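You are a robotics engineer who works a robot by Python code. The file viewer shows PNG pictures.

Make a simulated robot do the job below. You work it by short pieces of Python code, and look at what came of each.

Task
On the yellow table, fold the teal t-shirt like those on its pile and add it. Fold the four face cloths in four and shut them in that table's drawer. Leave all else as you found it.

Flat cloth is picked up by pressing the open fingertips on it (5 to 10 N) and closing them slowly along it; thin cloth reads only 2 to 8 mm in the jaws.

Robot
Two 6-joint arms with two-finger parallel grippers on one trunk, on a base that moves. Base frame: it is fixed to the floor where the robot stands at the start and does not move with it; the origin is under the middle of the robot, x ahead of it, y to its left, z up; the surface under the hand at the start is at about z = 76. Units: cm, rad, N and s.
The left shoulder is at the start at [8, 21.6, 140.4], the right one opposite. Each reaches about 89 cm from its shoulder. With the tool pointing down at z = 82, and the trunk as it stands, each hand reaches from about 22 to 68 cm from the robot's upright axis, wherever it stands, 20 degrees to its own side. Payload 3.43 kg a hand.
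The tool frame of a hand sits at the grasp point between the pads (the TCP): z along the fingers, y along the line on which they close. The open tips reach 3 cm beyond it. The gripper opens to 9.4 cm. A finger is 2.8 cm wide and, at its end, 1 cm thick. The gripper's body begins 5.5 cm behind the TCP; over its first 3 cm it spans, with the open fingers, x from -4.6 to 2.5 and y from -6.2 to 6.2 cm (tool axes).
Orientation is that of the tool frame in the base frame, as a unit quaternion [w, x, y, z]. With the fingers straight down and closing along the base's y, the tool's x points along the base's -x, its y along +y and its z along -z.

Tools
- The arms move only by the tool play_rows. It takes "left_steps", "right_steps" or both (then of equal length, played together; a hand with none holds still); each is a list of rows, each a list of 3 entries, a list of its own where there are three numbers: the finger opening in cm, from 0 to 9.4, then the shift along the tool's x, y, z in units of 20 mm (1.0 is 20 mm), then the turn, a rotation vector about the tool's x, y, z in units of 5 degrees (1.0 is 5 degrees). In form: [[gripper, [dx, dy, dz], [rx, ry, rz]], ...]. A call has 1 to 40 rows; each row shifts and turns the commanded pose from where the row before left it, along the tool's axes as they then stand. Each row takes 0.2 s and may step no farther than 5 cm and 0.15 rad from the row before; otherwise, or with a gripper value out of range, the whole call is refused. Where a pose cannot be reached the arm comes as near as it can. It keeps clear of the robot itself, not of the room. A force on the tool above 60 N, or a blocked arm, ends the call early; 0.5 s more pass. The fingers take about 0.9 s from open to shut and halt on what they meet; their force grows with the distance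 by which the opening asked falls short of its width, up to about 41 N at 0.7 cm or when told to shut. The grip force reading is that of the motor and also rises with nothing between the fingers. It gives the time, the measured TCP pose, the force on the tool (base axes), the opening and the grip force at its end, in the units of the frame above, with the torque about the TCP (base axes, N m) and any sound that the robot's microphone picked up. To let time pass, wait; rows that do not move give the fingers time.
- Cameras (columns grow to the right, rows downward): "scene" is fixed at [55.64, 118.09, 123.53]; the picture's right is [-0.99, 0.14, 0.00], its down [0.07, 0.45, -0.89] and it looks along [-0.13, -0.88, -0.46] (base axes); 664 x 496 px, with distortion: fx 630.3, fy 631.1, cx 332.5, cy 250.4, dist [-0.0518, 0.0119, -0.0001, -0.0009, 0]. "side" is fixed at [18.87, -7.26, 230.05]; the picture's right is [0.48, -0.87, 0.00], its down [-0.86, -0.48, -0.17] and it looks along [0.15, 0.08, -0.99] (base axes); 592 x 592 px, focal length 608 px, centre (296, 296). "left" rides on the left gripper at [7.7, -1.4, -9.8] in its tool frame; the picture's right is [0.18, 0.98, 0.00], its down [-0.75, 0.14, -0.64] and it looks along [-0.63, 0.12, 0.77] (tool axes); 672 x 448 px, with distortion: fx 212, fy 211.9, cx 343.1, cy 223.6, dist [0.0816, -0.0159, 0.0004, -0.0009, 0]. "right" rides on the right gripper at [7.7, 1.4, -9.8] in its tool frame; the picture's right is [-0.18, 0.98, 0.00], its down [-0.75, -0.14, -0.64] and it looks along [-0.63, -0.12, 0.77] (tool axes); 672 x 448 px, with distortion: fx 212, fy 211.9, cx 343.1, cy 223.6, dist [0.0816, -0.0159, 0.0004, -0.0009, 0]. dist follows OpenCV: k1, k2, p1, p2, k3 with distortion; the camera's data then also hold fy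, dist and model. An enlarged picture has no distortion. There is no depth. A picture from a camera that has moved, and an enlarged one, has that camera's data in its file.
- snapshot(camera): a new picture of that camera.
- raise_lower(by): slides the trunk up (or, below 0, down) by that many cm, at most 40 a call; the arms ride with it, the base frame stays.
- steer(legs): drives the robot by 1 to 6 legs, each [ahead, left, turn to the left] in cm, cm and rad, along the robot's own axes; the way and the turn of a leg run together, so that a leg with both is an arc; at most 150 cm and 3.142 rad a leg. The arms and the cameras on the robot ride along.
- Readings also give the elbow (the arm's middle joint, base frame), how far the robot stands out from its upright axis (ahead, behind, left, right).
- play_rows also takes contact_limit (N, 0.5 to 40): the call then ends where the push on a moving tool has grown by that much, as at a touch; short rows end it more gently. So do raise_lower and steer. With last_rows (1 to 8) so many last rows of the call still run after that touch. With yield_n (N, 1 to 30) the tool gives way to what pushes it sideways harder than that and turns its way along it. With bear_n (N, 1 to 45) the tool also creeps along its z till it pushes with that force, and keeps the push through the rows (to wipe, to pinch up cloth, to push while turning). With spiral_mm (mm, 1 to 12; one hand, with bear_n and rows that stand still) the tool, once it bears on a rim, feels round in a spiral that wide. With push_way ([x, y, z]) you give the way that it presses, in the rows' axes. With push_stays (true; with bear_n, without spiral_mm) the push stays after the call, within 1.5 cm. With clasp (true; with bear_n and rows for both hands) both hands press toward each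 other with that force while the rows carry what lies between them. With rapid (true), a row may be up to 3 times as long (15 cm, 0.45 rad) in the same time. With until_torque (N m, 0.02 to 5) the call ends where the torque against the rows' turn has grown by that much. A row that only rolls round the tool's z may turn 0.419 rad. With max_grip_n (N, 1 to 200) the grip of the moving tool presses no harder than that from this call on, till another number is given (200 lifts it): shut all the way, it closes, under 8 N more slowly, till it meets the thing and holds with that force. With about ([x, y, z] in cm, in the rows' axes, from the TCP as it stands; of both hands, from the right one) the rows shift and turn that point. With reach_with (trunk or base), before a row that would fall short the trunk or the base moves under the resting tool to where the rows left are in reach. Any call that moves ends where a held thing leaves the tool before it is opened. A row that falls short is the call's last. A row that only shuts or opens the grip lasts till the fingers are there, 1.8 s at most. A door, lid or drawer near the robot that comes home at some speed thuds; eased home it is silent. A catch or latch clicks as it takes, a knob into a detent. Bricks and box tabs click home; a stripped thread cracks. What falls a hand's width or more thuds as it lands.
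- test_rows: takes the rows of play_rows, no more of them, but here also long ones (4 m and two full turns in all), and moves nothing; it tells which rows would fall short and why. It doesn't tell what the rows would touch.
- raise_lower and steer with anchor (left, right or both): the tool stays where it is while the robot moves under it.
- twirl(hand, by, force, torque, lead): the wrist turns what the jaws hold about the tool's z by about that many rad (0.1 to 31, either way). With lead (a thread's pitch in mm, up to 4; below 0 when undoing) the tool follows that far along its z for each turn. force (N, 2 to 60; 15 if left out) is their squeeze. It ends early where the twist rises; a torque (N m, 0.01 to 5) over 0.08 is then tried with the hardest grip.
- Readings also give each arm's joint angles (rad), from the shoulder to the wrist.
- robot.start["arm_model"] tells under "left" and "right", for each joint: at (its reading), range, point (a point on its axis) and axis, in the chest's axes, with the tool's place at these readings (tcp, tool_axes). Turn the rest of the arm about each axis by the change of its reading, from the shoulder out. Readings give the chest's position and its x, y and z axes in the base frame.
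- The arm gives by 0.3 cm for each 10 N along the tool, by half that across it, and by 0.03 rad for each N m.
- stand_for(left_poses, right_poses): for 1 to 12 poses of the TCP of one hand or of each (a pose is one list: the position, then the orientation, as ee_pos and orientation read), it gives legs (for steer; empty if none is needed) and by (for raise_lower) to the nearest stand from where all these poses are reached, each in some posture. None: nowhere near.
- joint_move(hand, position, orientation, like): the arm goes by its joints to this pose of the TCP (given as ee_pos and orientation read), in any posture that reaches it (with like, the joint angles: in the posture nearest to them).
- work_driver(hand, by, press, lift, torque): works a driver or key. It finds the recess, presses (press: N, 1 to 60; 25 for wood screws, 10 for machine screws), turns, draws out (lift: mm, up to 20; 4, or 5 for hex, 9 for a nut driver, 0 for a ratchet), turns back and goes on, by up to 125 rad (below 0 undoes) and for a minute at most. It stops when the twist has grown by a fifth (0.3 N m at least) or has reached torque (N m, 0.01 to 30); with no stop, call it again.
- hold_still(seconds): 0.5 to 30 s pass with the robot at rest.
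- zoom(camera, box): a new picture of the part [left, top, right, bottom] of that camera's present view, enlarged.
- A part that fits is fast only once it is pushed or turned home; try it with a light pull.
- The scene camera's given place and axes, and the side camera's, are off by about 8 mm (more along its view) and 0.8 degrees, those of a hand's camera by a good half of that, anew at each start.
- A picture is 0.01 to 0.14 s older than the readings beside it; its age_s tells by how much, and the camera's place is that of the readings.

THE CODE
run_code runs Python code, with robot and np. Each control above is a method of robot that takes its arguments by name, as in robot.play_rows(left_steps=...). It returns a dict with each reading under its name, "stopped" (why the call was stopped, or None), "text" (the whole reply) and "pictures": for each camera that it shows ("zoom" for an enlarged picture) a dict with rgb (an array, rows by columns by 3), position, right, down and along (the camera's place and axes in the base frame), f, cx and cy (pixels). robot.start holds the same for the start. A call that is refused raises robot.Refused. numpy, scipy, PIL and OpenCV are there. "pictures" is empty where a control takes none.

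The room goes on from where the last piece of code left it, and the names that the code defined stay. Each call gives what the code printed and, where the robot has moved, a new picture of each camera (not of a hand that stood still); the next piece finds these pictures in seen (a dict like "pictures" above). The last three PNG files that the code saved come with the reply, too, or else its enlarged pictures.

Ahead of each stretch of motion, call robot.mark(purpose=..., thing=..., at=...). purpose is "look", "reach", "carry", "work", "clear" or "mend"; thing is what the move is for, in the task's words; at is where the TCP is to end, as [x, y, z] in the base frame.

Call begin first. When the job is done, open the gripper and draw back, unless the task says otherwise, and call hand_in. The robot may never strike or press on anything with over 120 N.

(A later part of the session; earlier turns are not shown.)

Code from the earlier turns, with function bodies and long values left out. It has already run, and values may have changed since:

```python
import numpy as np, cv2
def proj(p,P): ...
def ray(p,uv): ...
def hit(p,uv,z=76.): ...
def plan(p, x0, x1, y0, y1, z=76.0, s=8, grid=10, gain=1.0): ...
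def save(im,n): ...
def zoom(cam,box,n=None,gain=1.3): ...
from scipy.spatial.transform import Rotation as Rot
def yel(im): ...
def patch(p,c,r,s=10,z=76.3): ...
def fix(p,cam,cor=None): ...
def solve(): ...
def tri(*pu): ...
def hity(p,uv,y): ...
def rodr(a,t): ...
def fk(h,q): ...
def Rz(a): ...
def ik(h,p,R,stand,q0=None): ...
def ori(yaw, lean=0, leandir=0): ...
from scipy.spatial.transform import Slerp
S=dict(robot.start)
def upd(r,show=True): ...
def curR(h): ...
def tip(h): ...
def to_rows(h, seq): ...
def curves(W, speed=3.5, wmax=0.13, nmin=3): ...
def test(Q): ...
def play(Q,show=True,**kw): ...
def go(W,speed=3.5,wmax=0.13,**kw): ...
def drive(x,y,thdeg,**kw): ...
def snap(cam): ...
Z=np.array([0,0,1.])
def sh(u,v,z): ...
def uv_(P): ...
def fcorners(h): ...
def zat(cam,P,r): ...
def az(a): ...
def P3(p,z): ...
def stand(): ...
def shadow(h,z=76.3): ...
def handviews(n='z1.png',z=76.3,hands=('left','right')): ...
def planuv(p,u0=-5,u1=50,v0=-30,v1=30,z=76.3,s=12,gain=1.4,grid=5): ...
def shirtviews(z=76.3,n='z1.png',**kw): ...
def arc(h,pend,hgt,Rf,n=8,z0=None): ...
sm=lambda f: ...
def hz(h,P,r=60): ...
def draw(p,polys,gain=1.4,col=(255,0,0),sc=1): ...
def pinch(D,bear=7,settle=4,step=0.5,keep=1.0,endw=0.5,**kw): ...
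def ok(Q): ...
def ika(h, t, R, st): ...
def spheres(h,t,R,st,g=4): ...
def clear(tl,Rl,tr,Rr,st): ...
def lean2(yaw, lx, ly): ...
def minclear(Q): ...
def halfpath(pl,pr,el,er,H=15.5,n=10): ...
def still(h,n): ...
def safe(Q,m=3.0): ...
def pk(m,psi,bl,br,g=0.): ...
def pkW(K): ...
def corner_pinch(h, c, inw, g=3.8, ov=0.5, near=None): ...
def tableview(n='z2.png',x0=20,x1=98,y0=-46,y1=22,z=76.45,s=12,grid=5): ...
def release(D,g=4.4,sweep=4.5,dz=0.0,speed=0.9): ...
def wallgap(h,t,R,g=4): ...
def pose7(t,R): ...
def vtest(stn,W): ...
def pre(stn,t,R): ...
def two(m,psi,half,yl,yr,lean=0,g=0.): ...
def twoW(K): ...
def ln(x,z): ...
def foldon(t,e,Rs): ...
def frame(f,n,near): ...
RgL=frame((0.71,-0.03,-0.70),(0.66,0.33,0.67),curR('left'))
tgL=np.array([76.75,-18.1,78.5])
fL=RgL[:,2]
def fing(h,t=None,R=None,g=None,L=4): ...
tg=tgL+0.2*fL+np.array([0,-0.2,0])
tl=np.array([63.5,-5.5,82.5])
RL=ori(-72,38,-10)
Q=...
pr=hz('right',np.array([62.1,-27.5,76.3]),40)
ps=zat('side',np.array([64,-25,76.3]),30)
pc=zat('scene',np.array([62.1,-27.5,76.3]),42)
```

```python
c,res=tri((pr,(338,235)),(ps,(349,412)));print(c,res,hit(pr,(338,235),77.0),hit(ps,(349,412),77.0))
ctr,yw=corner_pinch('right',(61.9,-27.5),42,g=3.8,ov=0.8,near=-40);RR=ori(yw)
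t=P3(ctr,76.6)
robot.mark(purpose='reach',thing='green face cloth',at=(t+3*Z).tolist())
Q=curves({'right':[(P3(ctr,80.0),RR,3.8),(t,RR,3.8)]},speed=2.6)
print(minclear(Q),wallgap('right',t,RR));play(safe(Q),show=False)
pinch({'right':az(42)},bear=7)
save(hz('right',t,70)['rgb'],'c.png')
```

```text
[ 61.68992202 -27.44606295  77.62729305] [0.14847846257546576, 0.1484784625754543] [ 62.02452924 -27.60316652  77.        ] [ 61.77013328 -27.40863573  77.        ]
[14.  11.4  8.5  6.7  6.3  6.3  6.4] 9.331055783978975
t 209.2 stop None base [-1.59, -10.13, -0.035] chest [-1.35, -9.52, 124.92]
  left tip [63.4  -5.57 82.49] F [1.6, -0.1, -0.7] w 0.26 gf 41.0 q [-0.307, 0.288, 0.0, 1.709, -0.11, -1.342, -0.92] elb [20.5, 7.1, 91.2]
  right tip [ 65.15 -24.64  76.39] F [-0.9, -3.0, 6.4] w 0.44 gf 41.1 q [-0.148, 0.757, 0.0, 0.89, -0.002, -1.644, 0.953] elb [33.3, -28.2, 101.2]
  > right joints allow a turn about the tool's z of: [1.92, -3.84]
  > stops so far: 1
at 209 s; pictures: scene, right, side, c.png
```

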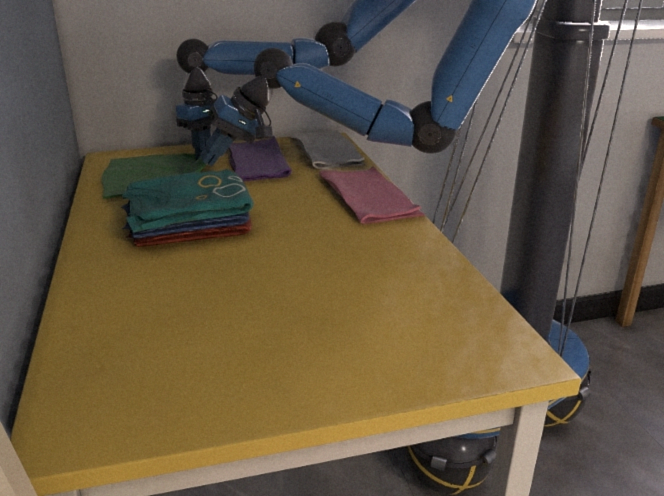

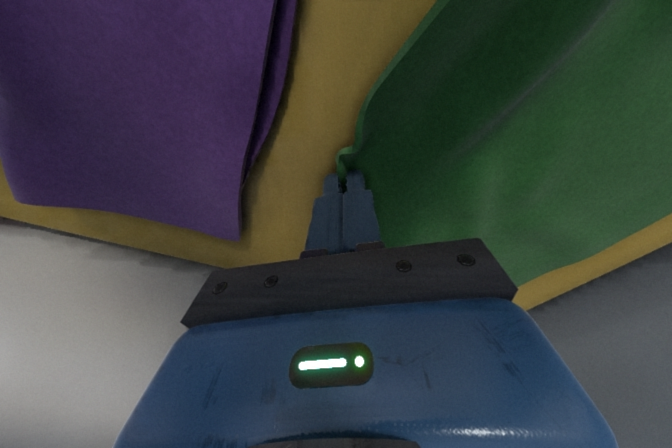

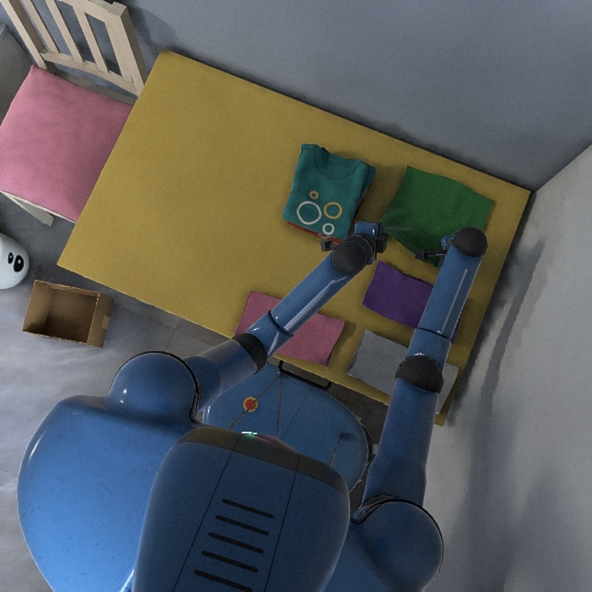

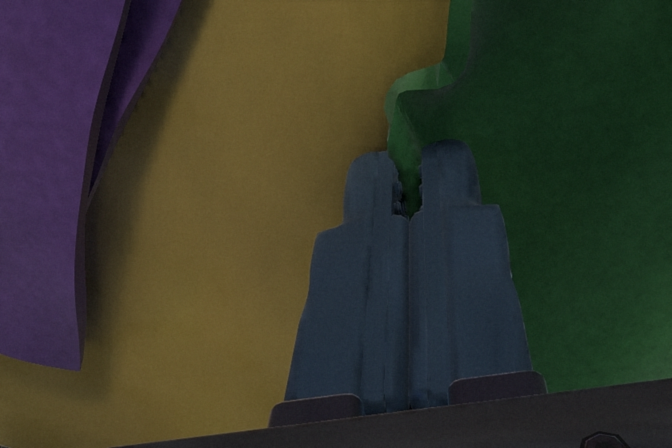

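```python
tl=np.array([60.8,-6.3,88.6]);tr=np.array([62.8,-26.3,88.2]);RL=ori(-75,20,0);RR=ori(-48,16,0)
robot.mark(purpose='work',thing='green face cloth',at=(tr-3*RR[:,2]).tolist())
Q=curves({'left':[((62.5,-5.8,85),ori(-73,30,-5),0.),(tl,RL,0.)],'right':[((64.5,-25.4,82),ori(-48,8,0),0.),(tr,RR,0.)]},speed=2.2)
print(minclear(Q));play(safe(Q))
tableview('a.png',50,98,-44,6,76.3,14)
save(zat('scene',np.array([68,-18,80]),80)['rgb'],'b.png');handviews('c.png')
```

```text
[5.6 5.3 4.9 4.8 4.7 4.8 4.9 5. ]
t 211.5 stop None base [-1.59, -10.13, -0.035] chest [-1.28, -9.51, 124.92]
  left tip [60.88 -6.31 88.6 ] F [0.3, -0.8, -1.1] w 0.26 gf 41.5 q [-0.344, 0.51, 0.0, 1.688, -0.131, -1.868, -0.991] elb [26.9, 3.99, 95.1]
  right tip [ 62.83 -26.32  87.9 ] F [1.0, -1.5, -0.1] w 0.44 gf 41.2 q [-0.133, 0.552, 0.0, 1.606, -0.023, -1.88, 0.922] elb [28.0, -29.2, 96.0]
  > left joints allow a turn about the tool's z of: [1.92, -3.84]
  > right joints allow a turn about the tool's z of: [2.094, -3.84]
  > stops so far: 1
at 212 s; pictures: scene, right, left, side, a.png, b.png, c.png
```

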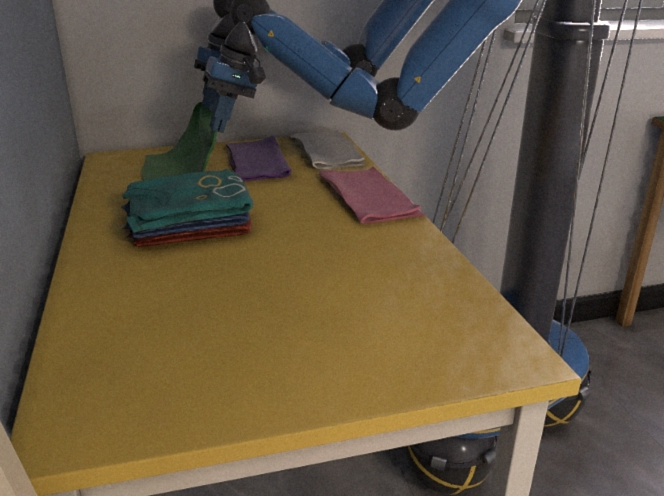

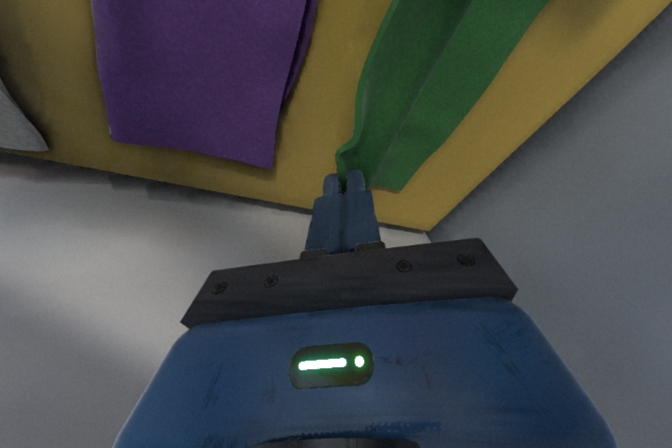

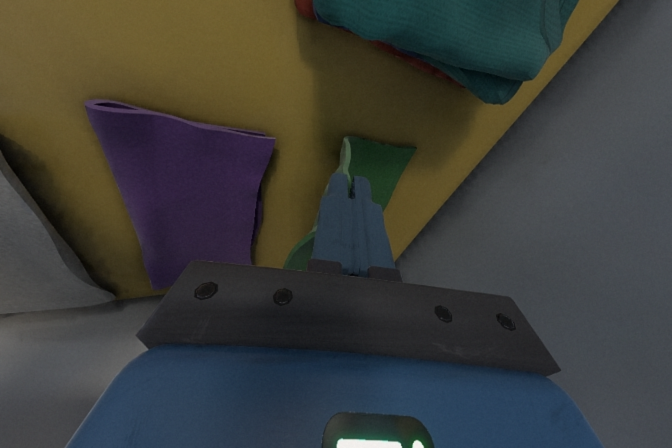

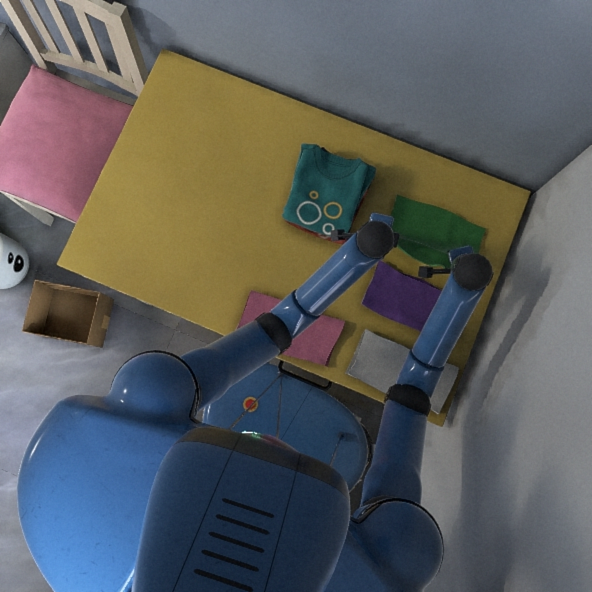

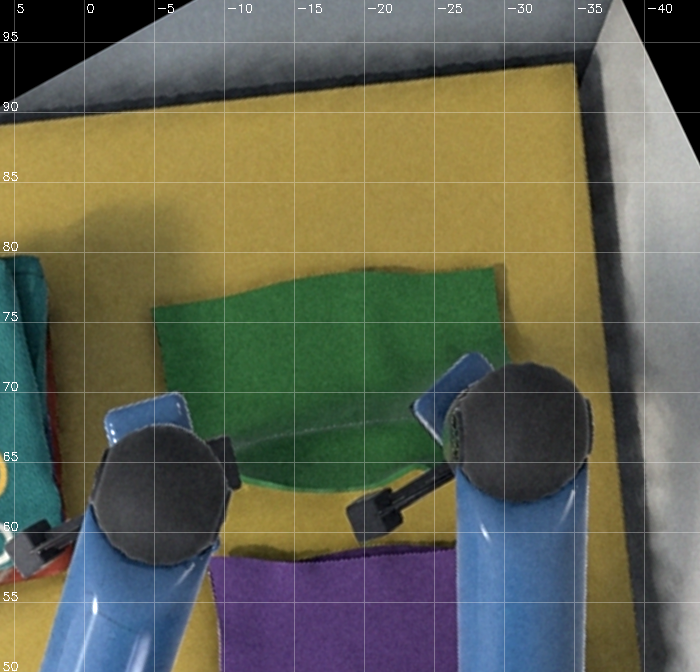

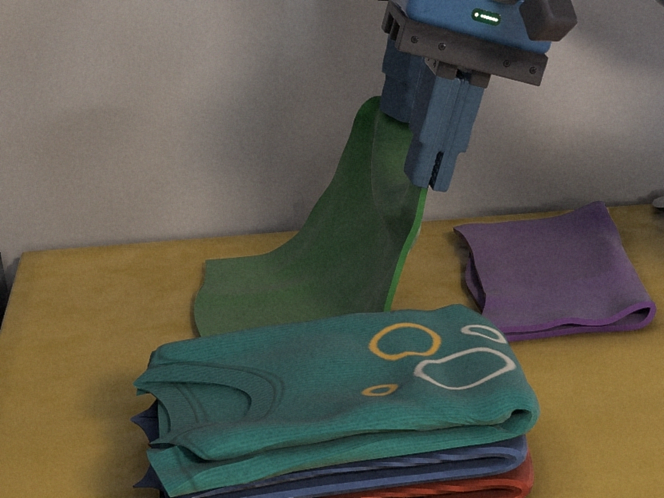

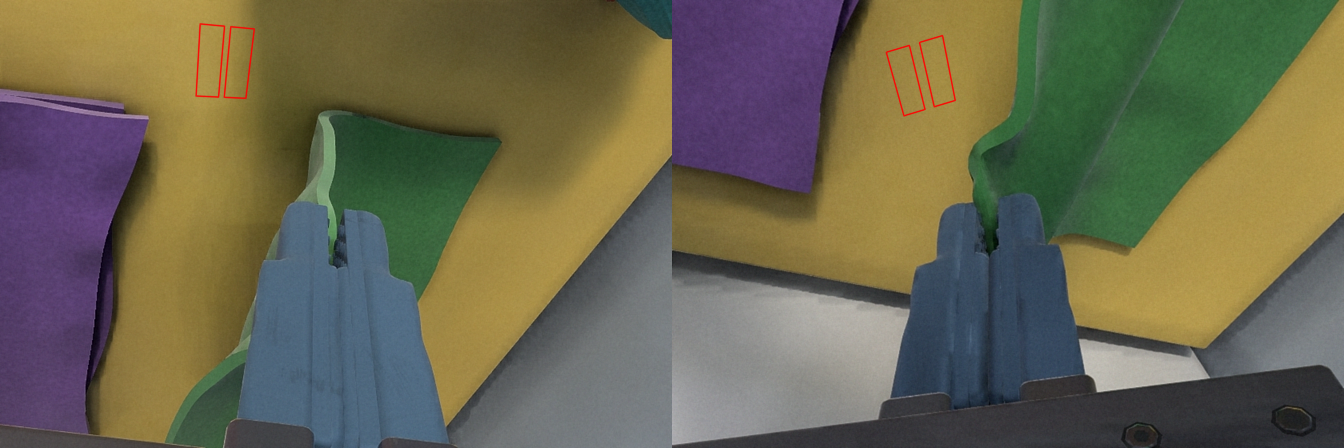

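```python
eL=np.array([73.5,-5.8,77.9]);eR=np.array([75.05,-26.5,77.9])
RsL=[ori(-78,20,0),ori(-83,20,0),ori(-88,21,0),ori(-90,22,0)];RsR=[ori(-60,17,0),ori(-85,19,0),ori(-112,21,0),ori(-122,22,0)]
WL=foldon(tip('left'),eL,RsL);WR=foldon(tip('right'),eR,RsR)
Qall=curves({'left':WL,'right':WR},speed=2.0);print(minclear(Qall));safe(Qall)
robot.mark(purpose='work',thing='green face cloth',at=(eR-3*RsR[-1][:,2]).tolist())
play(safe(curves({'left':WL[:3],'right':WR[:3]},speed=2.0)))
tableview('a.png',50,98,-44,6,76.3,14)
save(zat('scene',np.array([70,-18,79]),70)['rgb'],'b.png');handviews('c.png')
```

```text
[4.9 4.4 3.9 3.7 3.7 3.9 4.3 4.9 5.6 6.5 7.  7.6 7.9 8. ]
t 214.4 stop None base [-1.59, -10.13, -0.035] chest [-1.3, -9.51, 124.92]
  left tip [70.56 -5.89 82.29] F [-1.4, -1.9, 0.6] w 0.26 gf 41.2 q [-0.278, 0.691, 0.0, 1.15, -0.11, -1.496, -1.232] elb [32.1, 3.8, 99.4]
  right tip [ 72.23 -26.38  82.24] F [0.2, 2.1, -0.1] w 0.44 gf 41.1 q [-0.12, 0.71, 0.0, 1.114, -0.03, -1.459, 2.033] elb [32.2, -29.1, 99.9]
  > left joints allow a turn about the tool's z of: [1.745, -4.189]
  > right joints allow a turn about the tool's z of: [0.873, -4.887]
  > stops so far: 1
at 214 s; pictures: scene, right, left, side, a.png, b.png, c.png
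```

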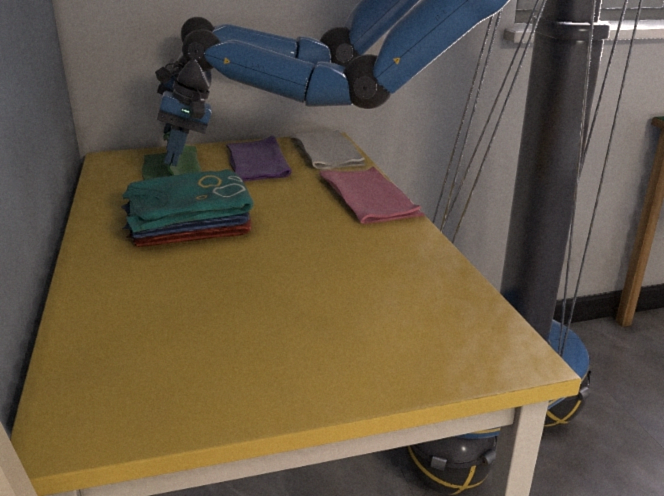

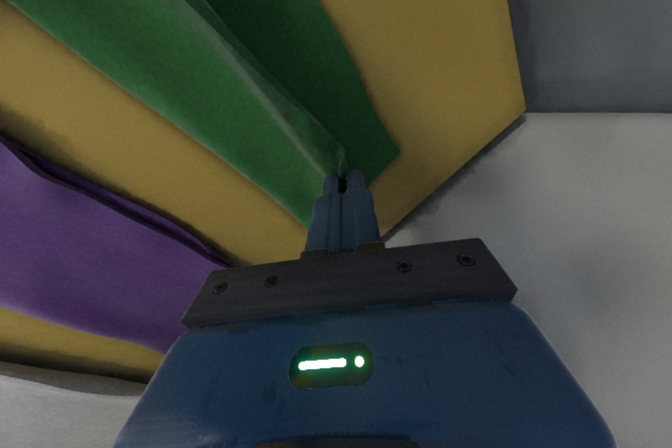

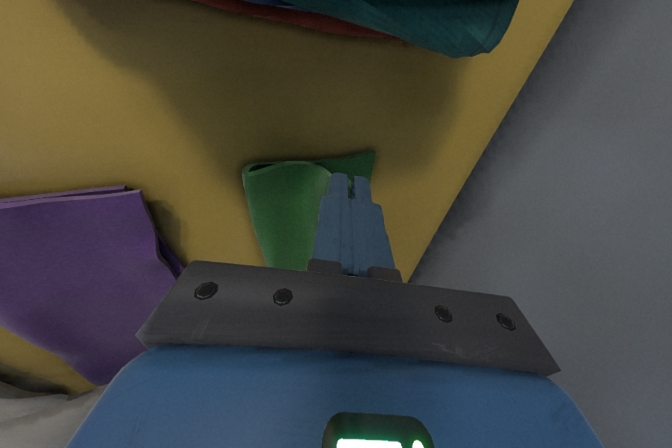

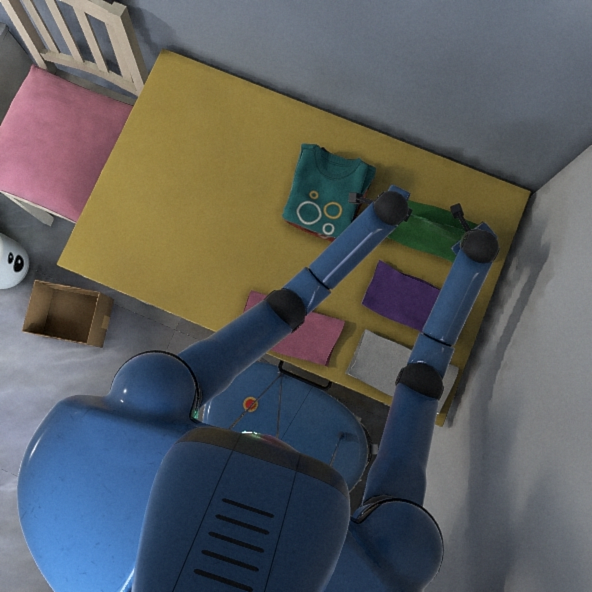

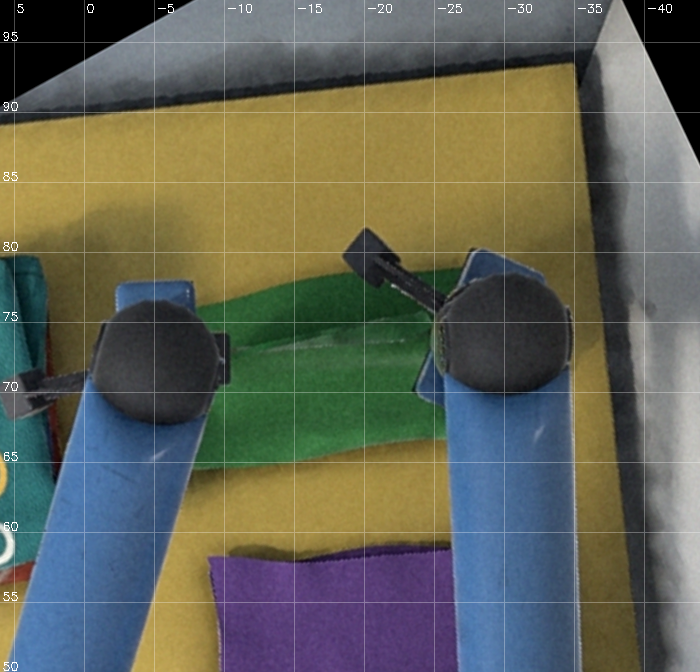

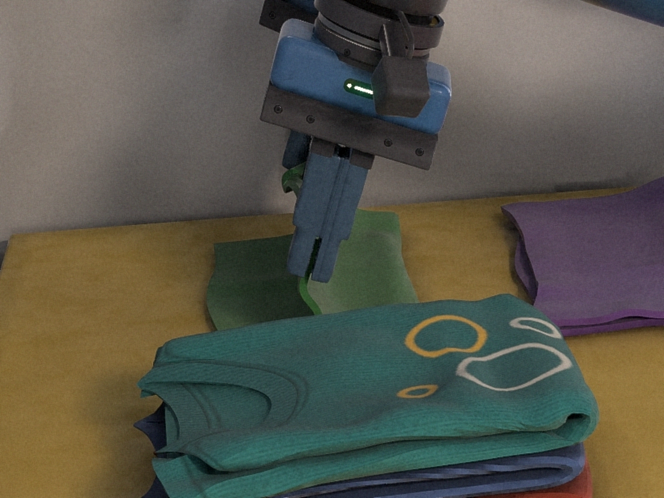

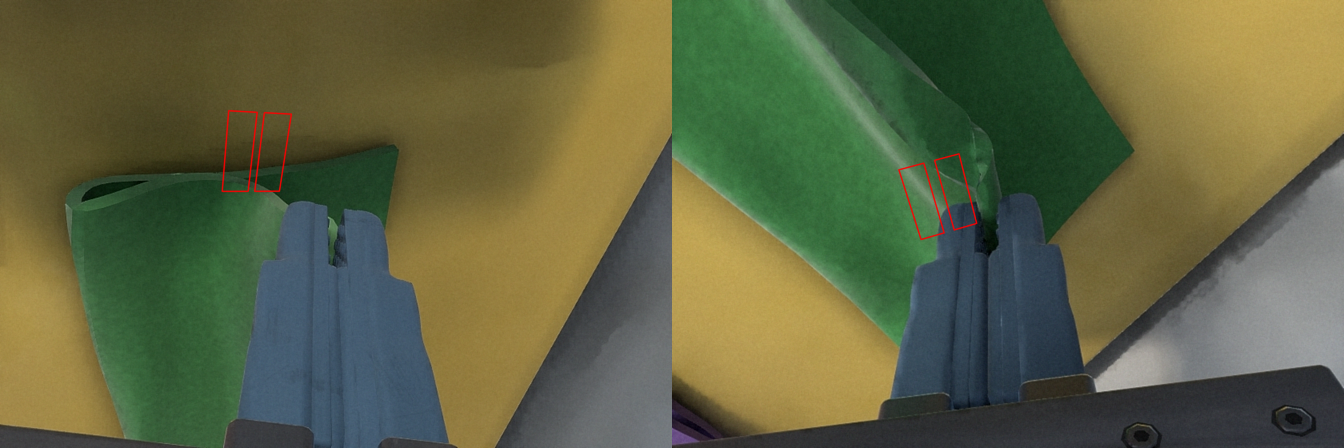

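```python
cl=hit(snap('left'),(374.5,151),76.3);cr=hit(snap('right'),(400,151),76.4);print(cl,cr)
eL=P3(cl+2.6*az(186.7)+0.4*az(276.7),77.9);eR=P3(cr+3.4*az(186.7)+3.2*az(96.7),77.9);print(eL,eR)
assert np.linalg.norm(eL-[73.5,-5.8,77.9])<1.3 and np.linalg.norm(eR-[75.05,-26.5,77.9])<1.3
play(safe(curves({'left':[(eL,RsL[3],0.)],'right':[(eR,RsR[3],0.)]},speed=1.8)),show=False)
robot.mark(purpose='clear',thing='green face cloth',at=(eR+np.array([-1,0,9])).tolist())
W={h:[(e+0.5*Z,R,2.4),(e+np.array([0.3,0,2.2]),R,4.4),(e+np.array([-0.5,0,7]),R,4.6)] for h,e,R in(('left',eL,RsL[3]),('right',eR,RsR[3]))}
Q=curves(W,speed=1.4)
Q={h:[(q[0][0],q[0][1],2.4)]+[(a,b,max(c,2.4)) for a,b,c in q] for h,q in Q.items()}
play(safe(Q))
tableview('a.png',50,98,-44,6,76.5,14)
save(zat('scene',np.array([70,-18,79]),70)['rgb'],'b.png');handviews('c.png')
```

```text
[75.94748207 -5.31454804 76.3       ] [ 79.65408619 -29.70098244  76.4       ]
[73.41190667 -6.01516022 77.9       ] [ 75.90395962 -26.91951687  77.9       ]
t 218.4 stop None base [-1.59, -10.13, -0.035] chest [-1.29, -9.51, 124.92]
  left tip [72.87 -5.96 84.83] F [0.4, 0.2, -1.7] w 4.6 gf 0.0 q [-0.269, 0.763, 0.0, 1.093, -0.117, -1.484, -1.278] elb [33.9, 3.4, 101.3]
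  right tip [ 75.51 -26.98  84.84] F [-0.7, -0.6, -0.5] w 4.62 gf 0.0 q [-0.108, 0.833, 0.0, 0.963, -0.03, -1.419, 2.203] elb [35.1, -29.2, 103.3]
  > left joints allow a turn about the tool's z of: [1.571, -4.189]
  > right joints allow a turn about the tool's z of: [0.698, -5.061]
  > stops so far: 1
at 218 s; pictures: scene, right, left, side, a.png, b.png, c.png
```

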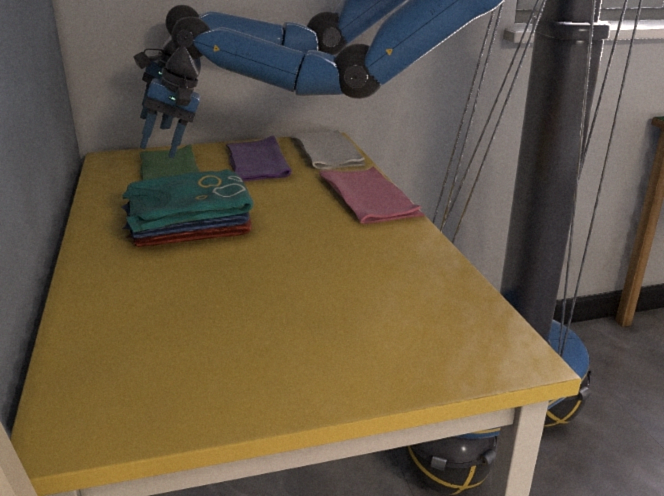

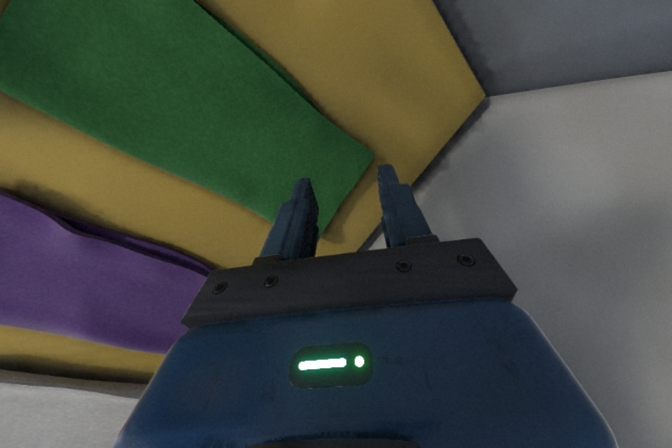

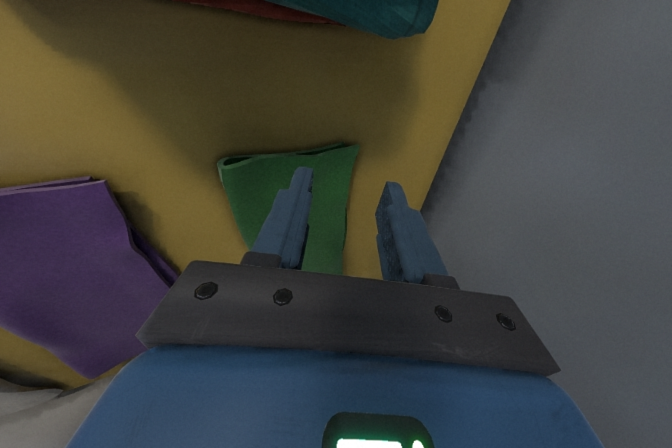

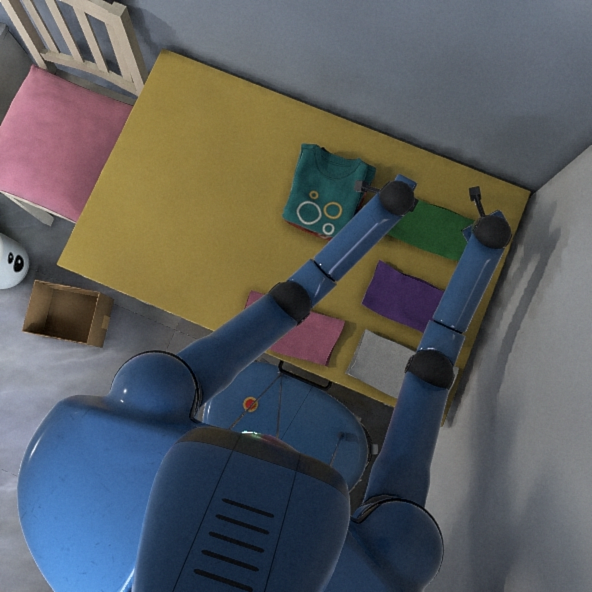

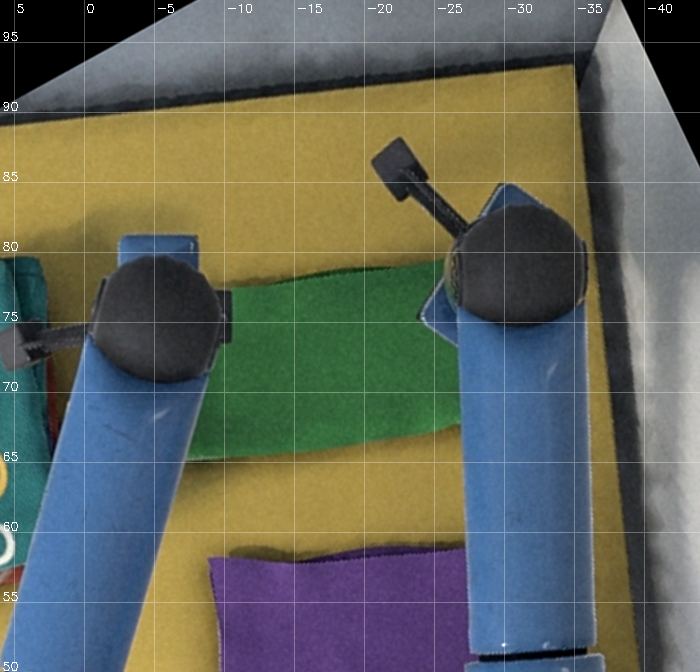

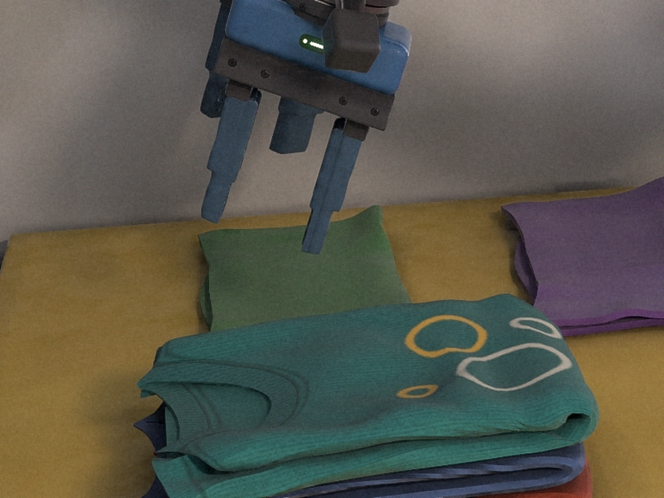

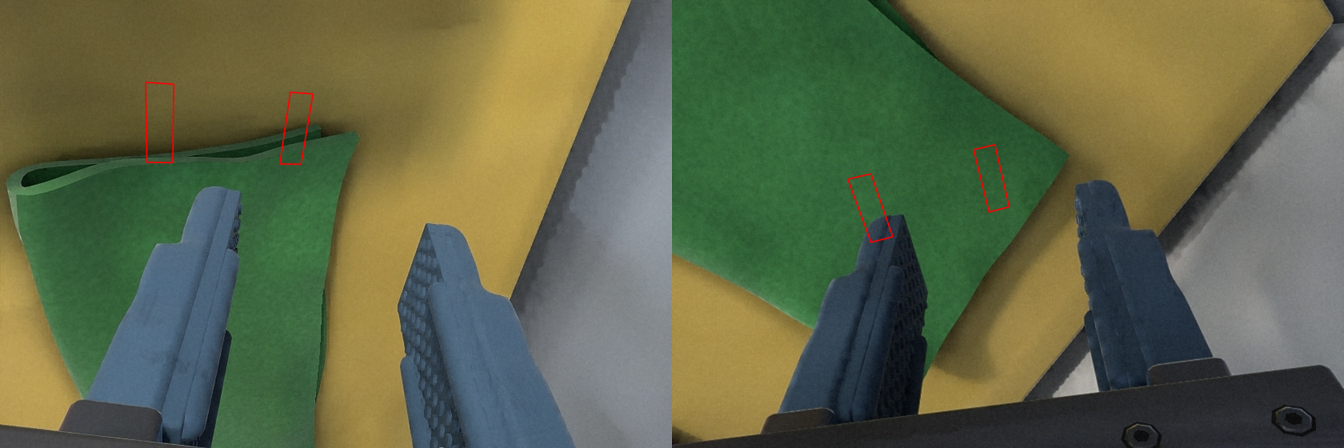

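```python
cg=np.array([72.2,-17.8,0]);RRg=ori(6.3,17,6.3)
robot.mark(purpose='reach',thing='green face cloth',at=(P3(cg,77.2)-3*RRg[:,2]).tolist())
Q=curves({'left':[((64,0,88),ori(-87,24,3),4.2),((52,9,89),ori(-84,25,6),3.6)],
          'right':[((73.5,-23,85.5),ori(-58,20,3),5.0),(P3(cg,77.2)-5*RRg[:,2],RRg,5.6)]},speed=3.0,wmax=0.14)
print(minclear(Q),min(wallgap('right',a,b) for a,b,c in Q['right']))
ok(curves({'right':[(P3(cg,76.6),RRg,5.6)]}))
play(safe(Q))
tableview('a.png',50,98,-44,6,76.7,14)
pr=snap('right');save(plan(pr,58,86,-36,0,z=76.7,s=20,grid=5,gain=1.4),'b.png')
```

```text
[ 8.7  8.2  7.6  7.3  7.1  7.1  7.4  7.8  8.5  9.4 10.6 12.  13.6 15.4
 17.3 19.4 20.7 20.9] 7.424712698118569
t 222.4 stop None base [-1.59, -10.13, -0.035] chest [-1.3, -9.5, 124.92]
  left tip [51.97  9.07 88.98] F [1.9, -1.0, -0.1] w 3.59 gf 0.0 q [-0.07, 0.183, 0.0, 2.194, -0.093, -1.95, -1.417] elb [17.6, 10.7, 90.0]
  right tip [ 70.73 -17.97  81.97] F [-0.2, -1.5, 1.2] w 5.63 gf 0.0 q [-0.251, 0.754, 0.0, 1.038, -0.035, -1.497, 0.101] elb [32.8, -25.4, 101.1]
  > left joints allow a turn about the tool's z of: [1.571, -4.363]
  > right joints allow a turn about the tool's z of: [2.793, -2.967]
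  > stops so far: 1
at 222 s; pictures: scene, right, left, side, a.png, b.png
```

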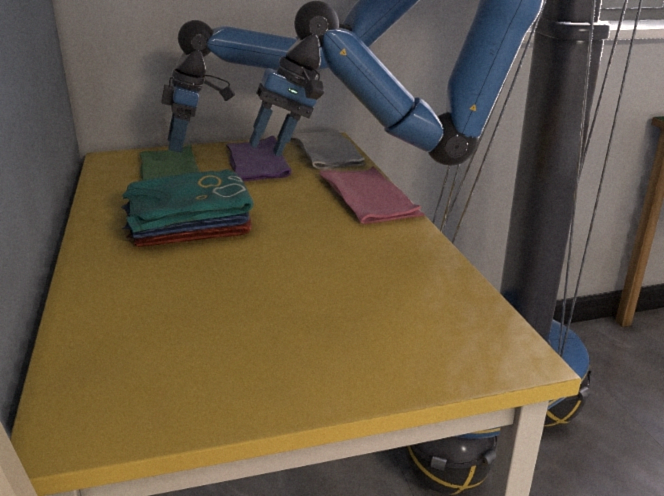

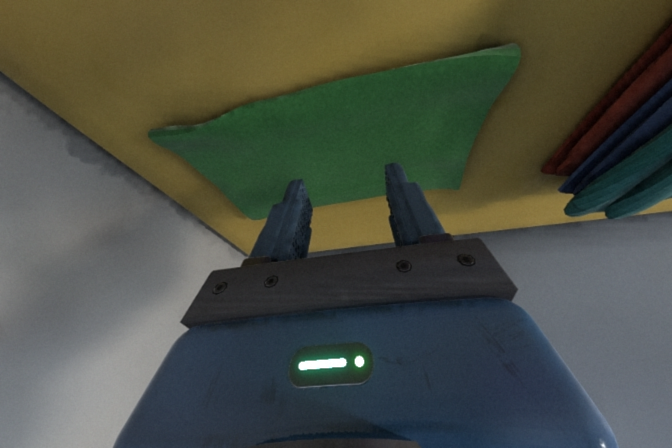

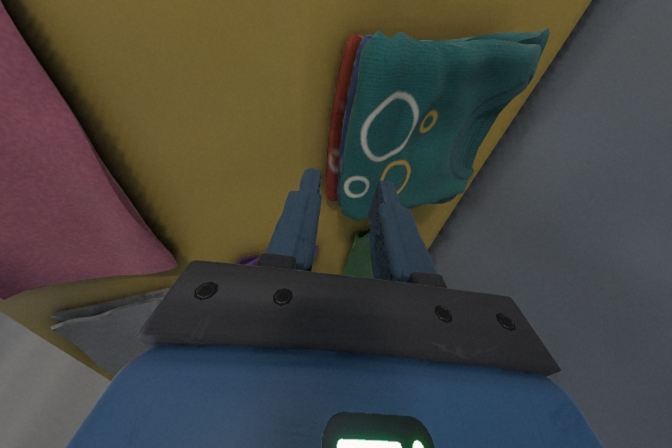

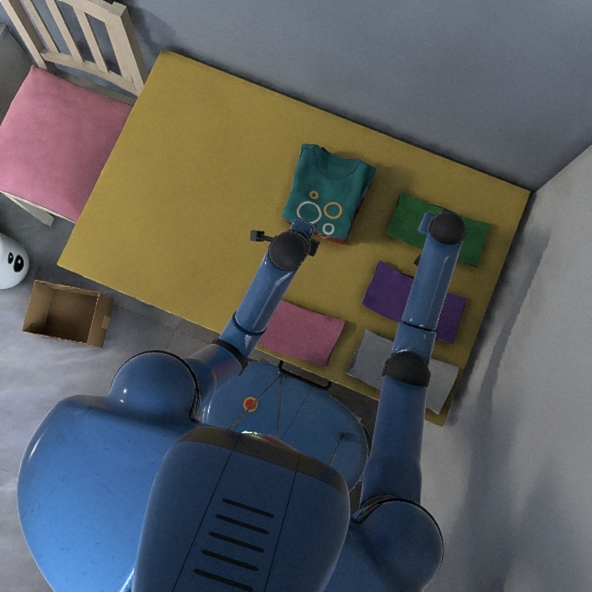

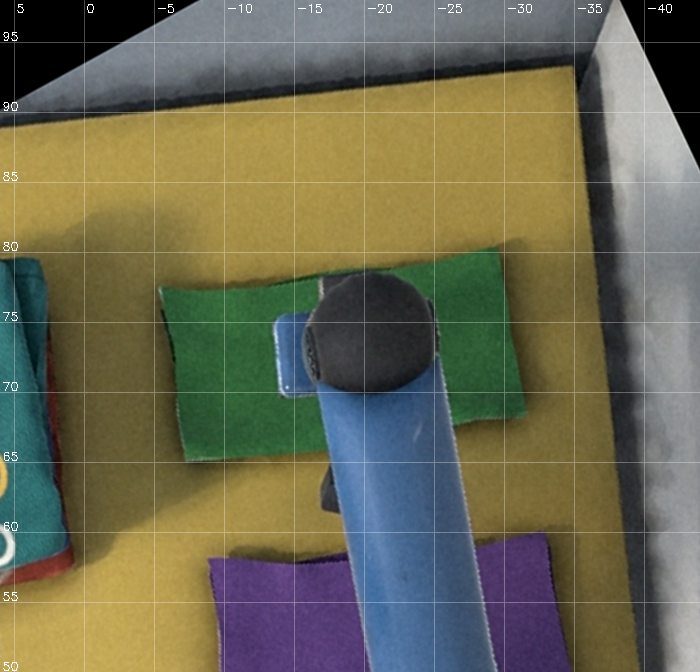

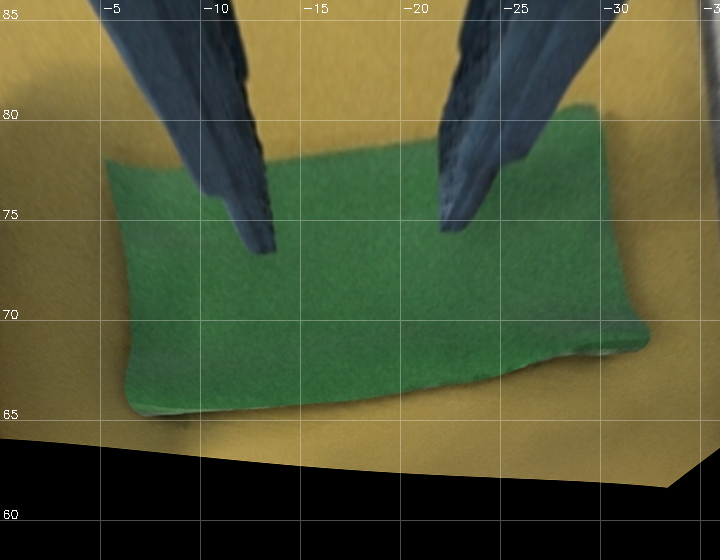

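```python
RRg=ori(8.0,17,8.0);t=np.array([72.7,-18.5,77.3])
robot.mark(purpose='reach',thing='green face cloth',at=(t-3*RRg[:,2]).tolist())
play(safe(curves({'right':[(t,RRg,5.6)]},speed=2.2)),show=False)
pinch({'right':np.zeros(3)},bear=8)
save(hz('right',t,90)['rgb'],'c.png');save(zat('scene',t,60)['rgb'],'b.png');tableview('a.png',50,98,-44,6,76.7,14)
```

```text
t 227.9 stop None base [-1.59, -10.13, -0.035] chest [-1.43, -9.48, 124.92]
  left tip [51.95  9.05 89.06] F [1.4, -1.0, 0.5] w 3.59 gf 0.1 q [-0.072, 0.185, 0.0, 2.192, -0.093, -1.951, -1.415] elb [17.7, 10.7, 90.0]
  right tip [ 73.01 -18.34  77.  ] F [0.7, -0.4, 8.5] w 1.14 gf 41.4 q [-0.23, 0.859, 0.0, 0.682, -0.01, -1.243, 0.058] elb [35.2, -25.6, 104.1]
  > right joints allow a turn about the tool's z of: [2.793, -2.967]
  > stops so far: 1
at 228 s; pictures: scene, right, side, c.png, b.png, a.png
```

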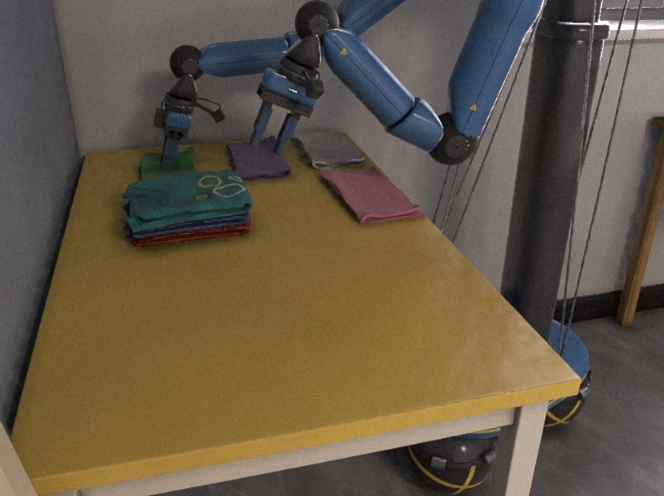

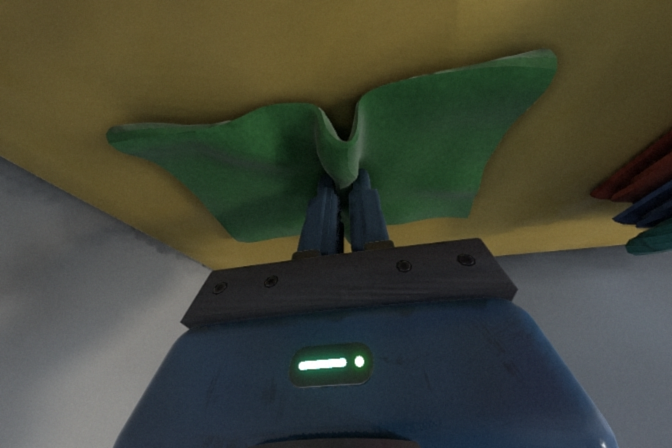

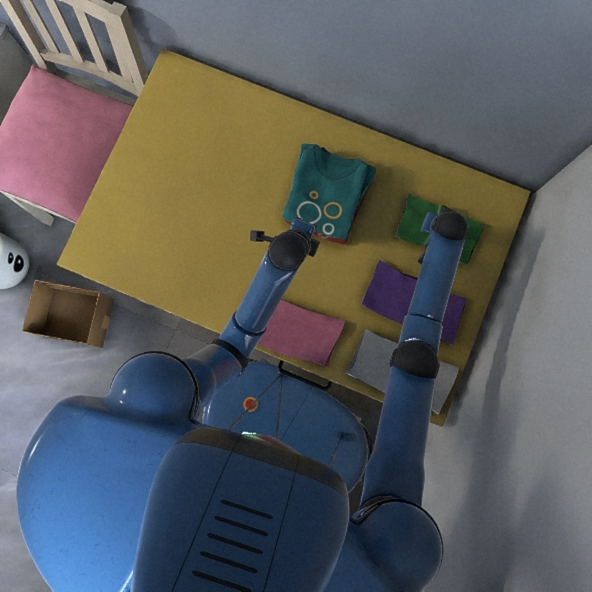

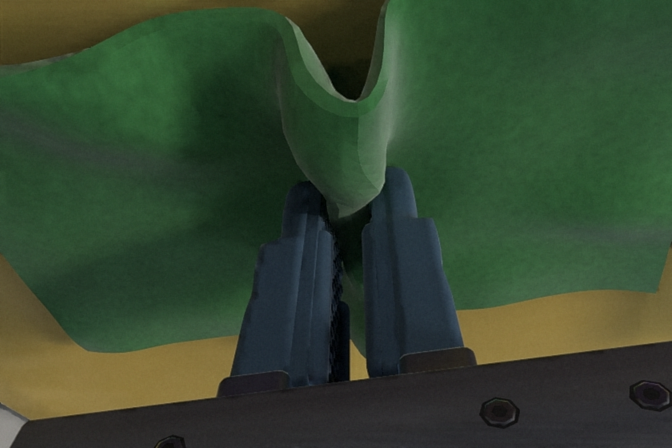

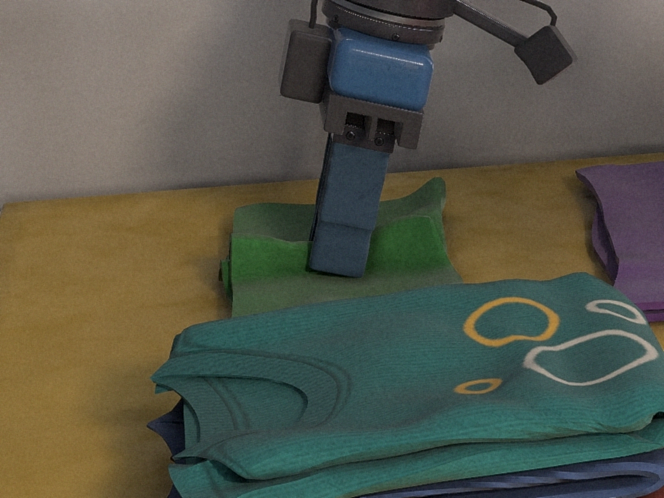

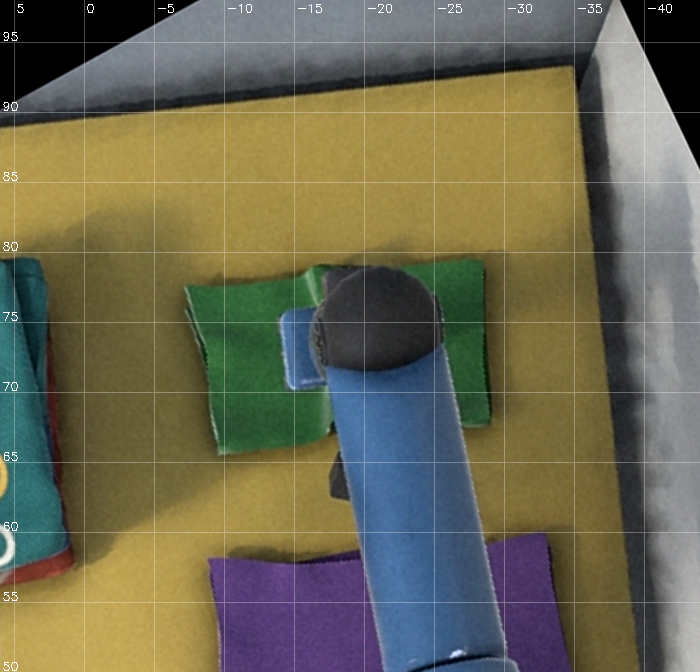

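```python
robot.mark(purpose='work',thing='green face cloth',at=(np.array(S['right_ee_pos'])+14*Z).tolist())
upd(robot.raise_lower(by=14))
t=tip('right')
save(hz('right',t-5*Z,110)['rgb'],'c.png');save(zat('scene',t-4*Z,60)['rgb'],'b.png');save(zat('side',t-4*Z,60)['rgb'],'a.png')
```

```text
t 230.7 stop None base [-1.6, -10.13, -0.035] chest [-1.28, -9.5, 138.8]
  left tip [ 52.06   9.01 102.95] F [0.2, 0.8, -1.6] w 3.59 gf 0.1 q [-0.072, 0.187, 0.0, 2.192, -0.094, -1.953, -1.415] elb [17.7, 10.6, 103.9]
  right tip [ 72.97 -18.44  90.38] F [0.4, -0.4, -0.3] w 0.95 gf 32.9 q [-0.229, 0.86, 0.0, 0.667, -0.01, -1.234, 0.058] elb [35.2, -25.6, 118.0]
  > stops so far: 1
at 231 s; pictures: scene, right, left, side, c.png, b.png, a.png
```

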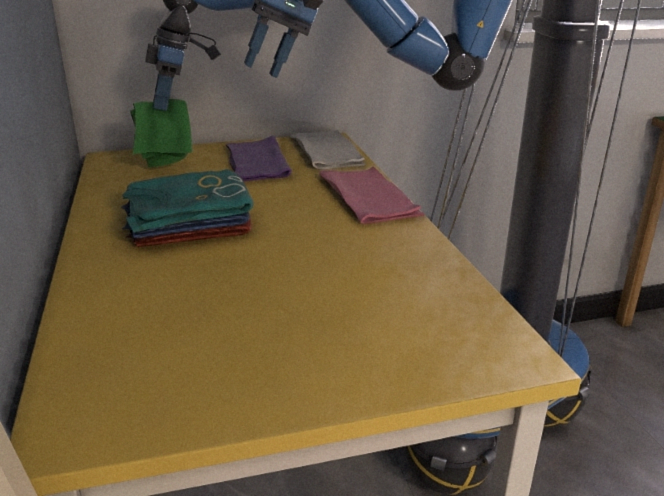

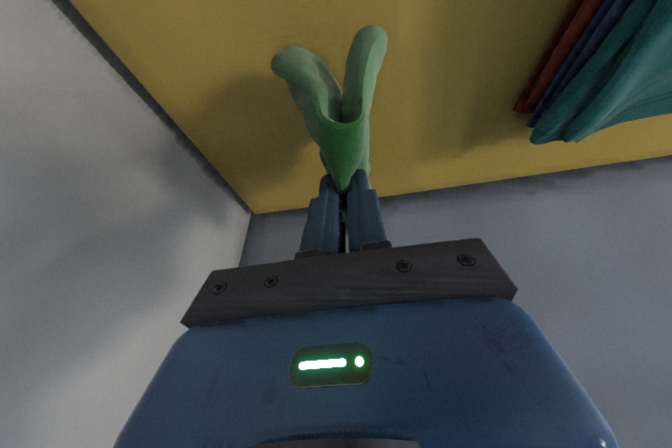

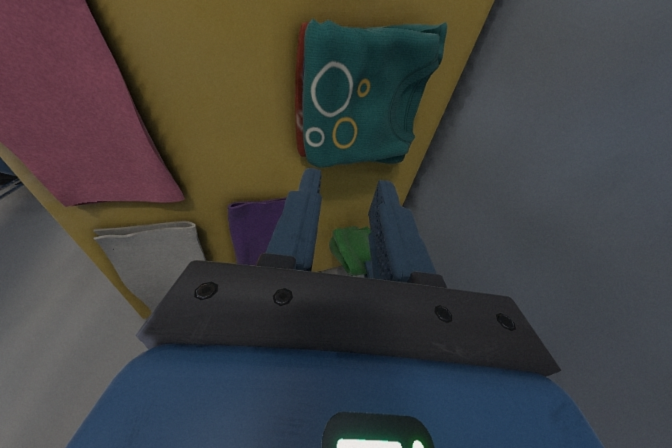

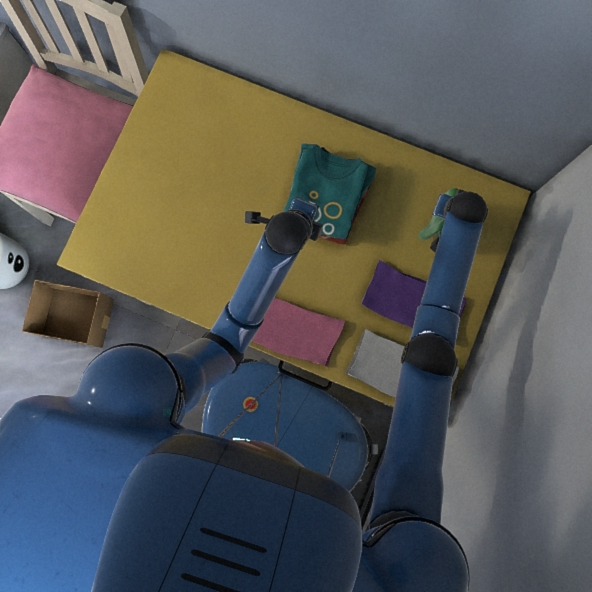

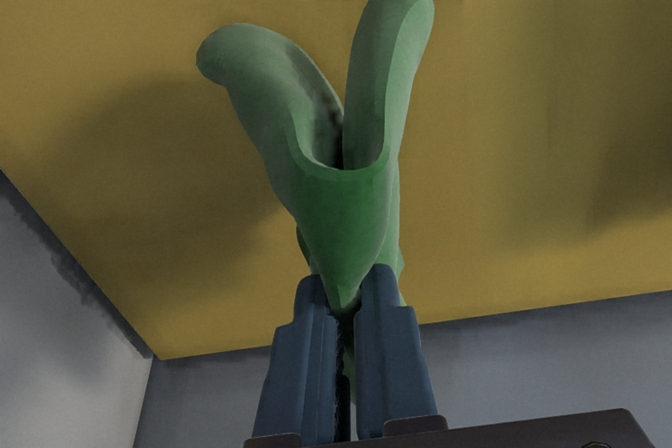

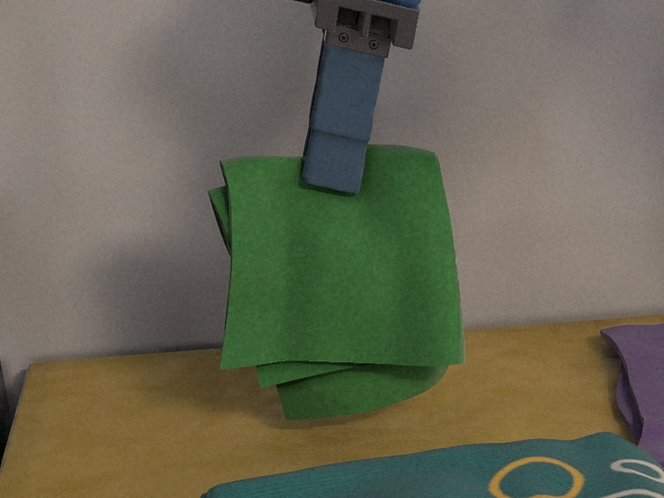

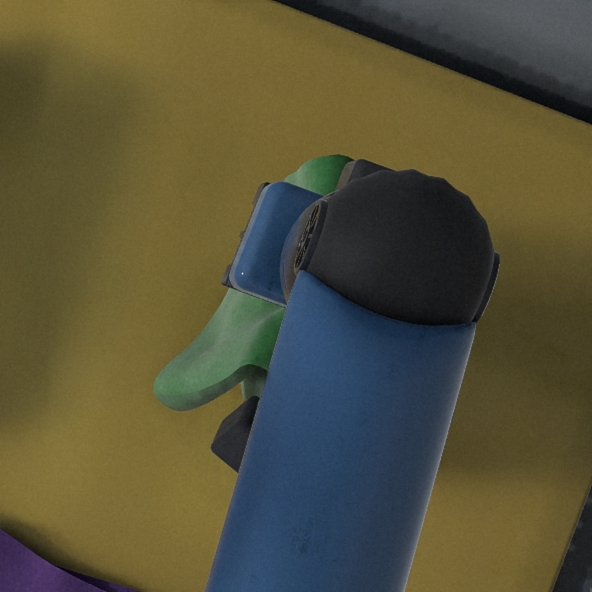

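```python
upd(robot.hold_still(seconds=1.5))
t=tip('right')
save(hz('right',t-5*Z,110)['rgb'],'c.png');save(zat('scene',t-4*Z,60)['rgb'],'b.png');save(hz('left',t-4*Z,50)['rgb'],'a.png')
```

```text
t 233.1 stop None base [-1.59, -10.13, -0.035] chest [-1.29, -9.51, 138.8]
  left tip [ 52.05   9.   103.  ] F [0.5, 0.4, -1.5] w 3.59 gf 0.0 q [-0.072, 0.188, 0.0, 2.192, -0.094, -1.955, -1.415] elb [17.8, 10.6, 103.9]
  right tip [ 72.98 -18.44  90.45] F [0.5, -0.7, -0.2] w 0.95 gf 32.8 q [-0.229, 0.86, 0.0, 0.668, -0.01, -1.234, 0.058] elb [35.2, -25.6, 118.0]
  > stops so far: 1
at 233 s; pictures: scene, side, c.png, b.png, a.png
```

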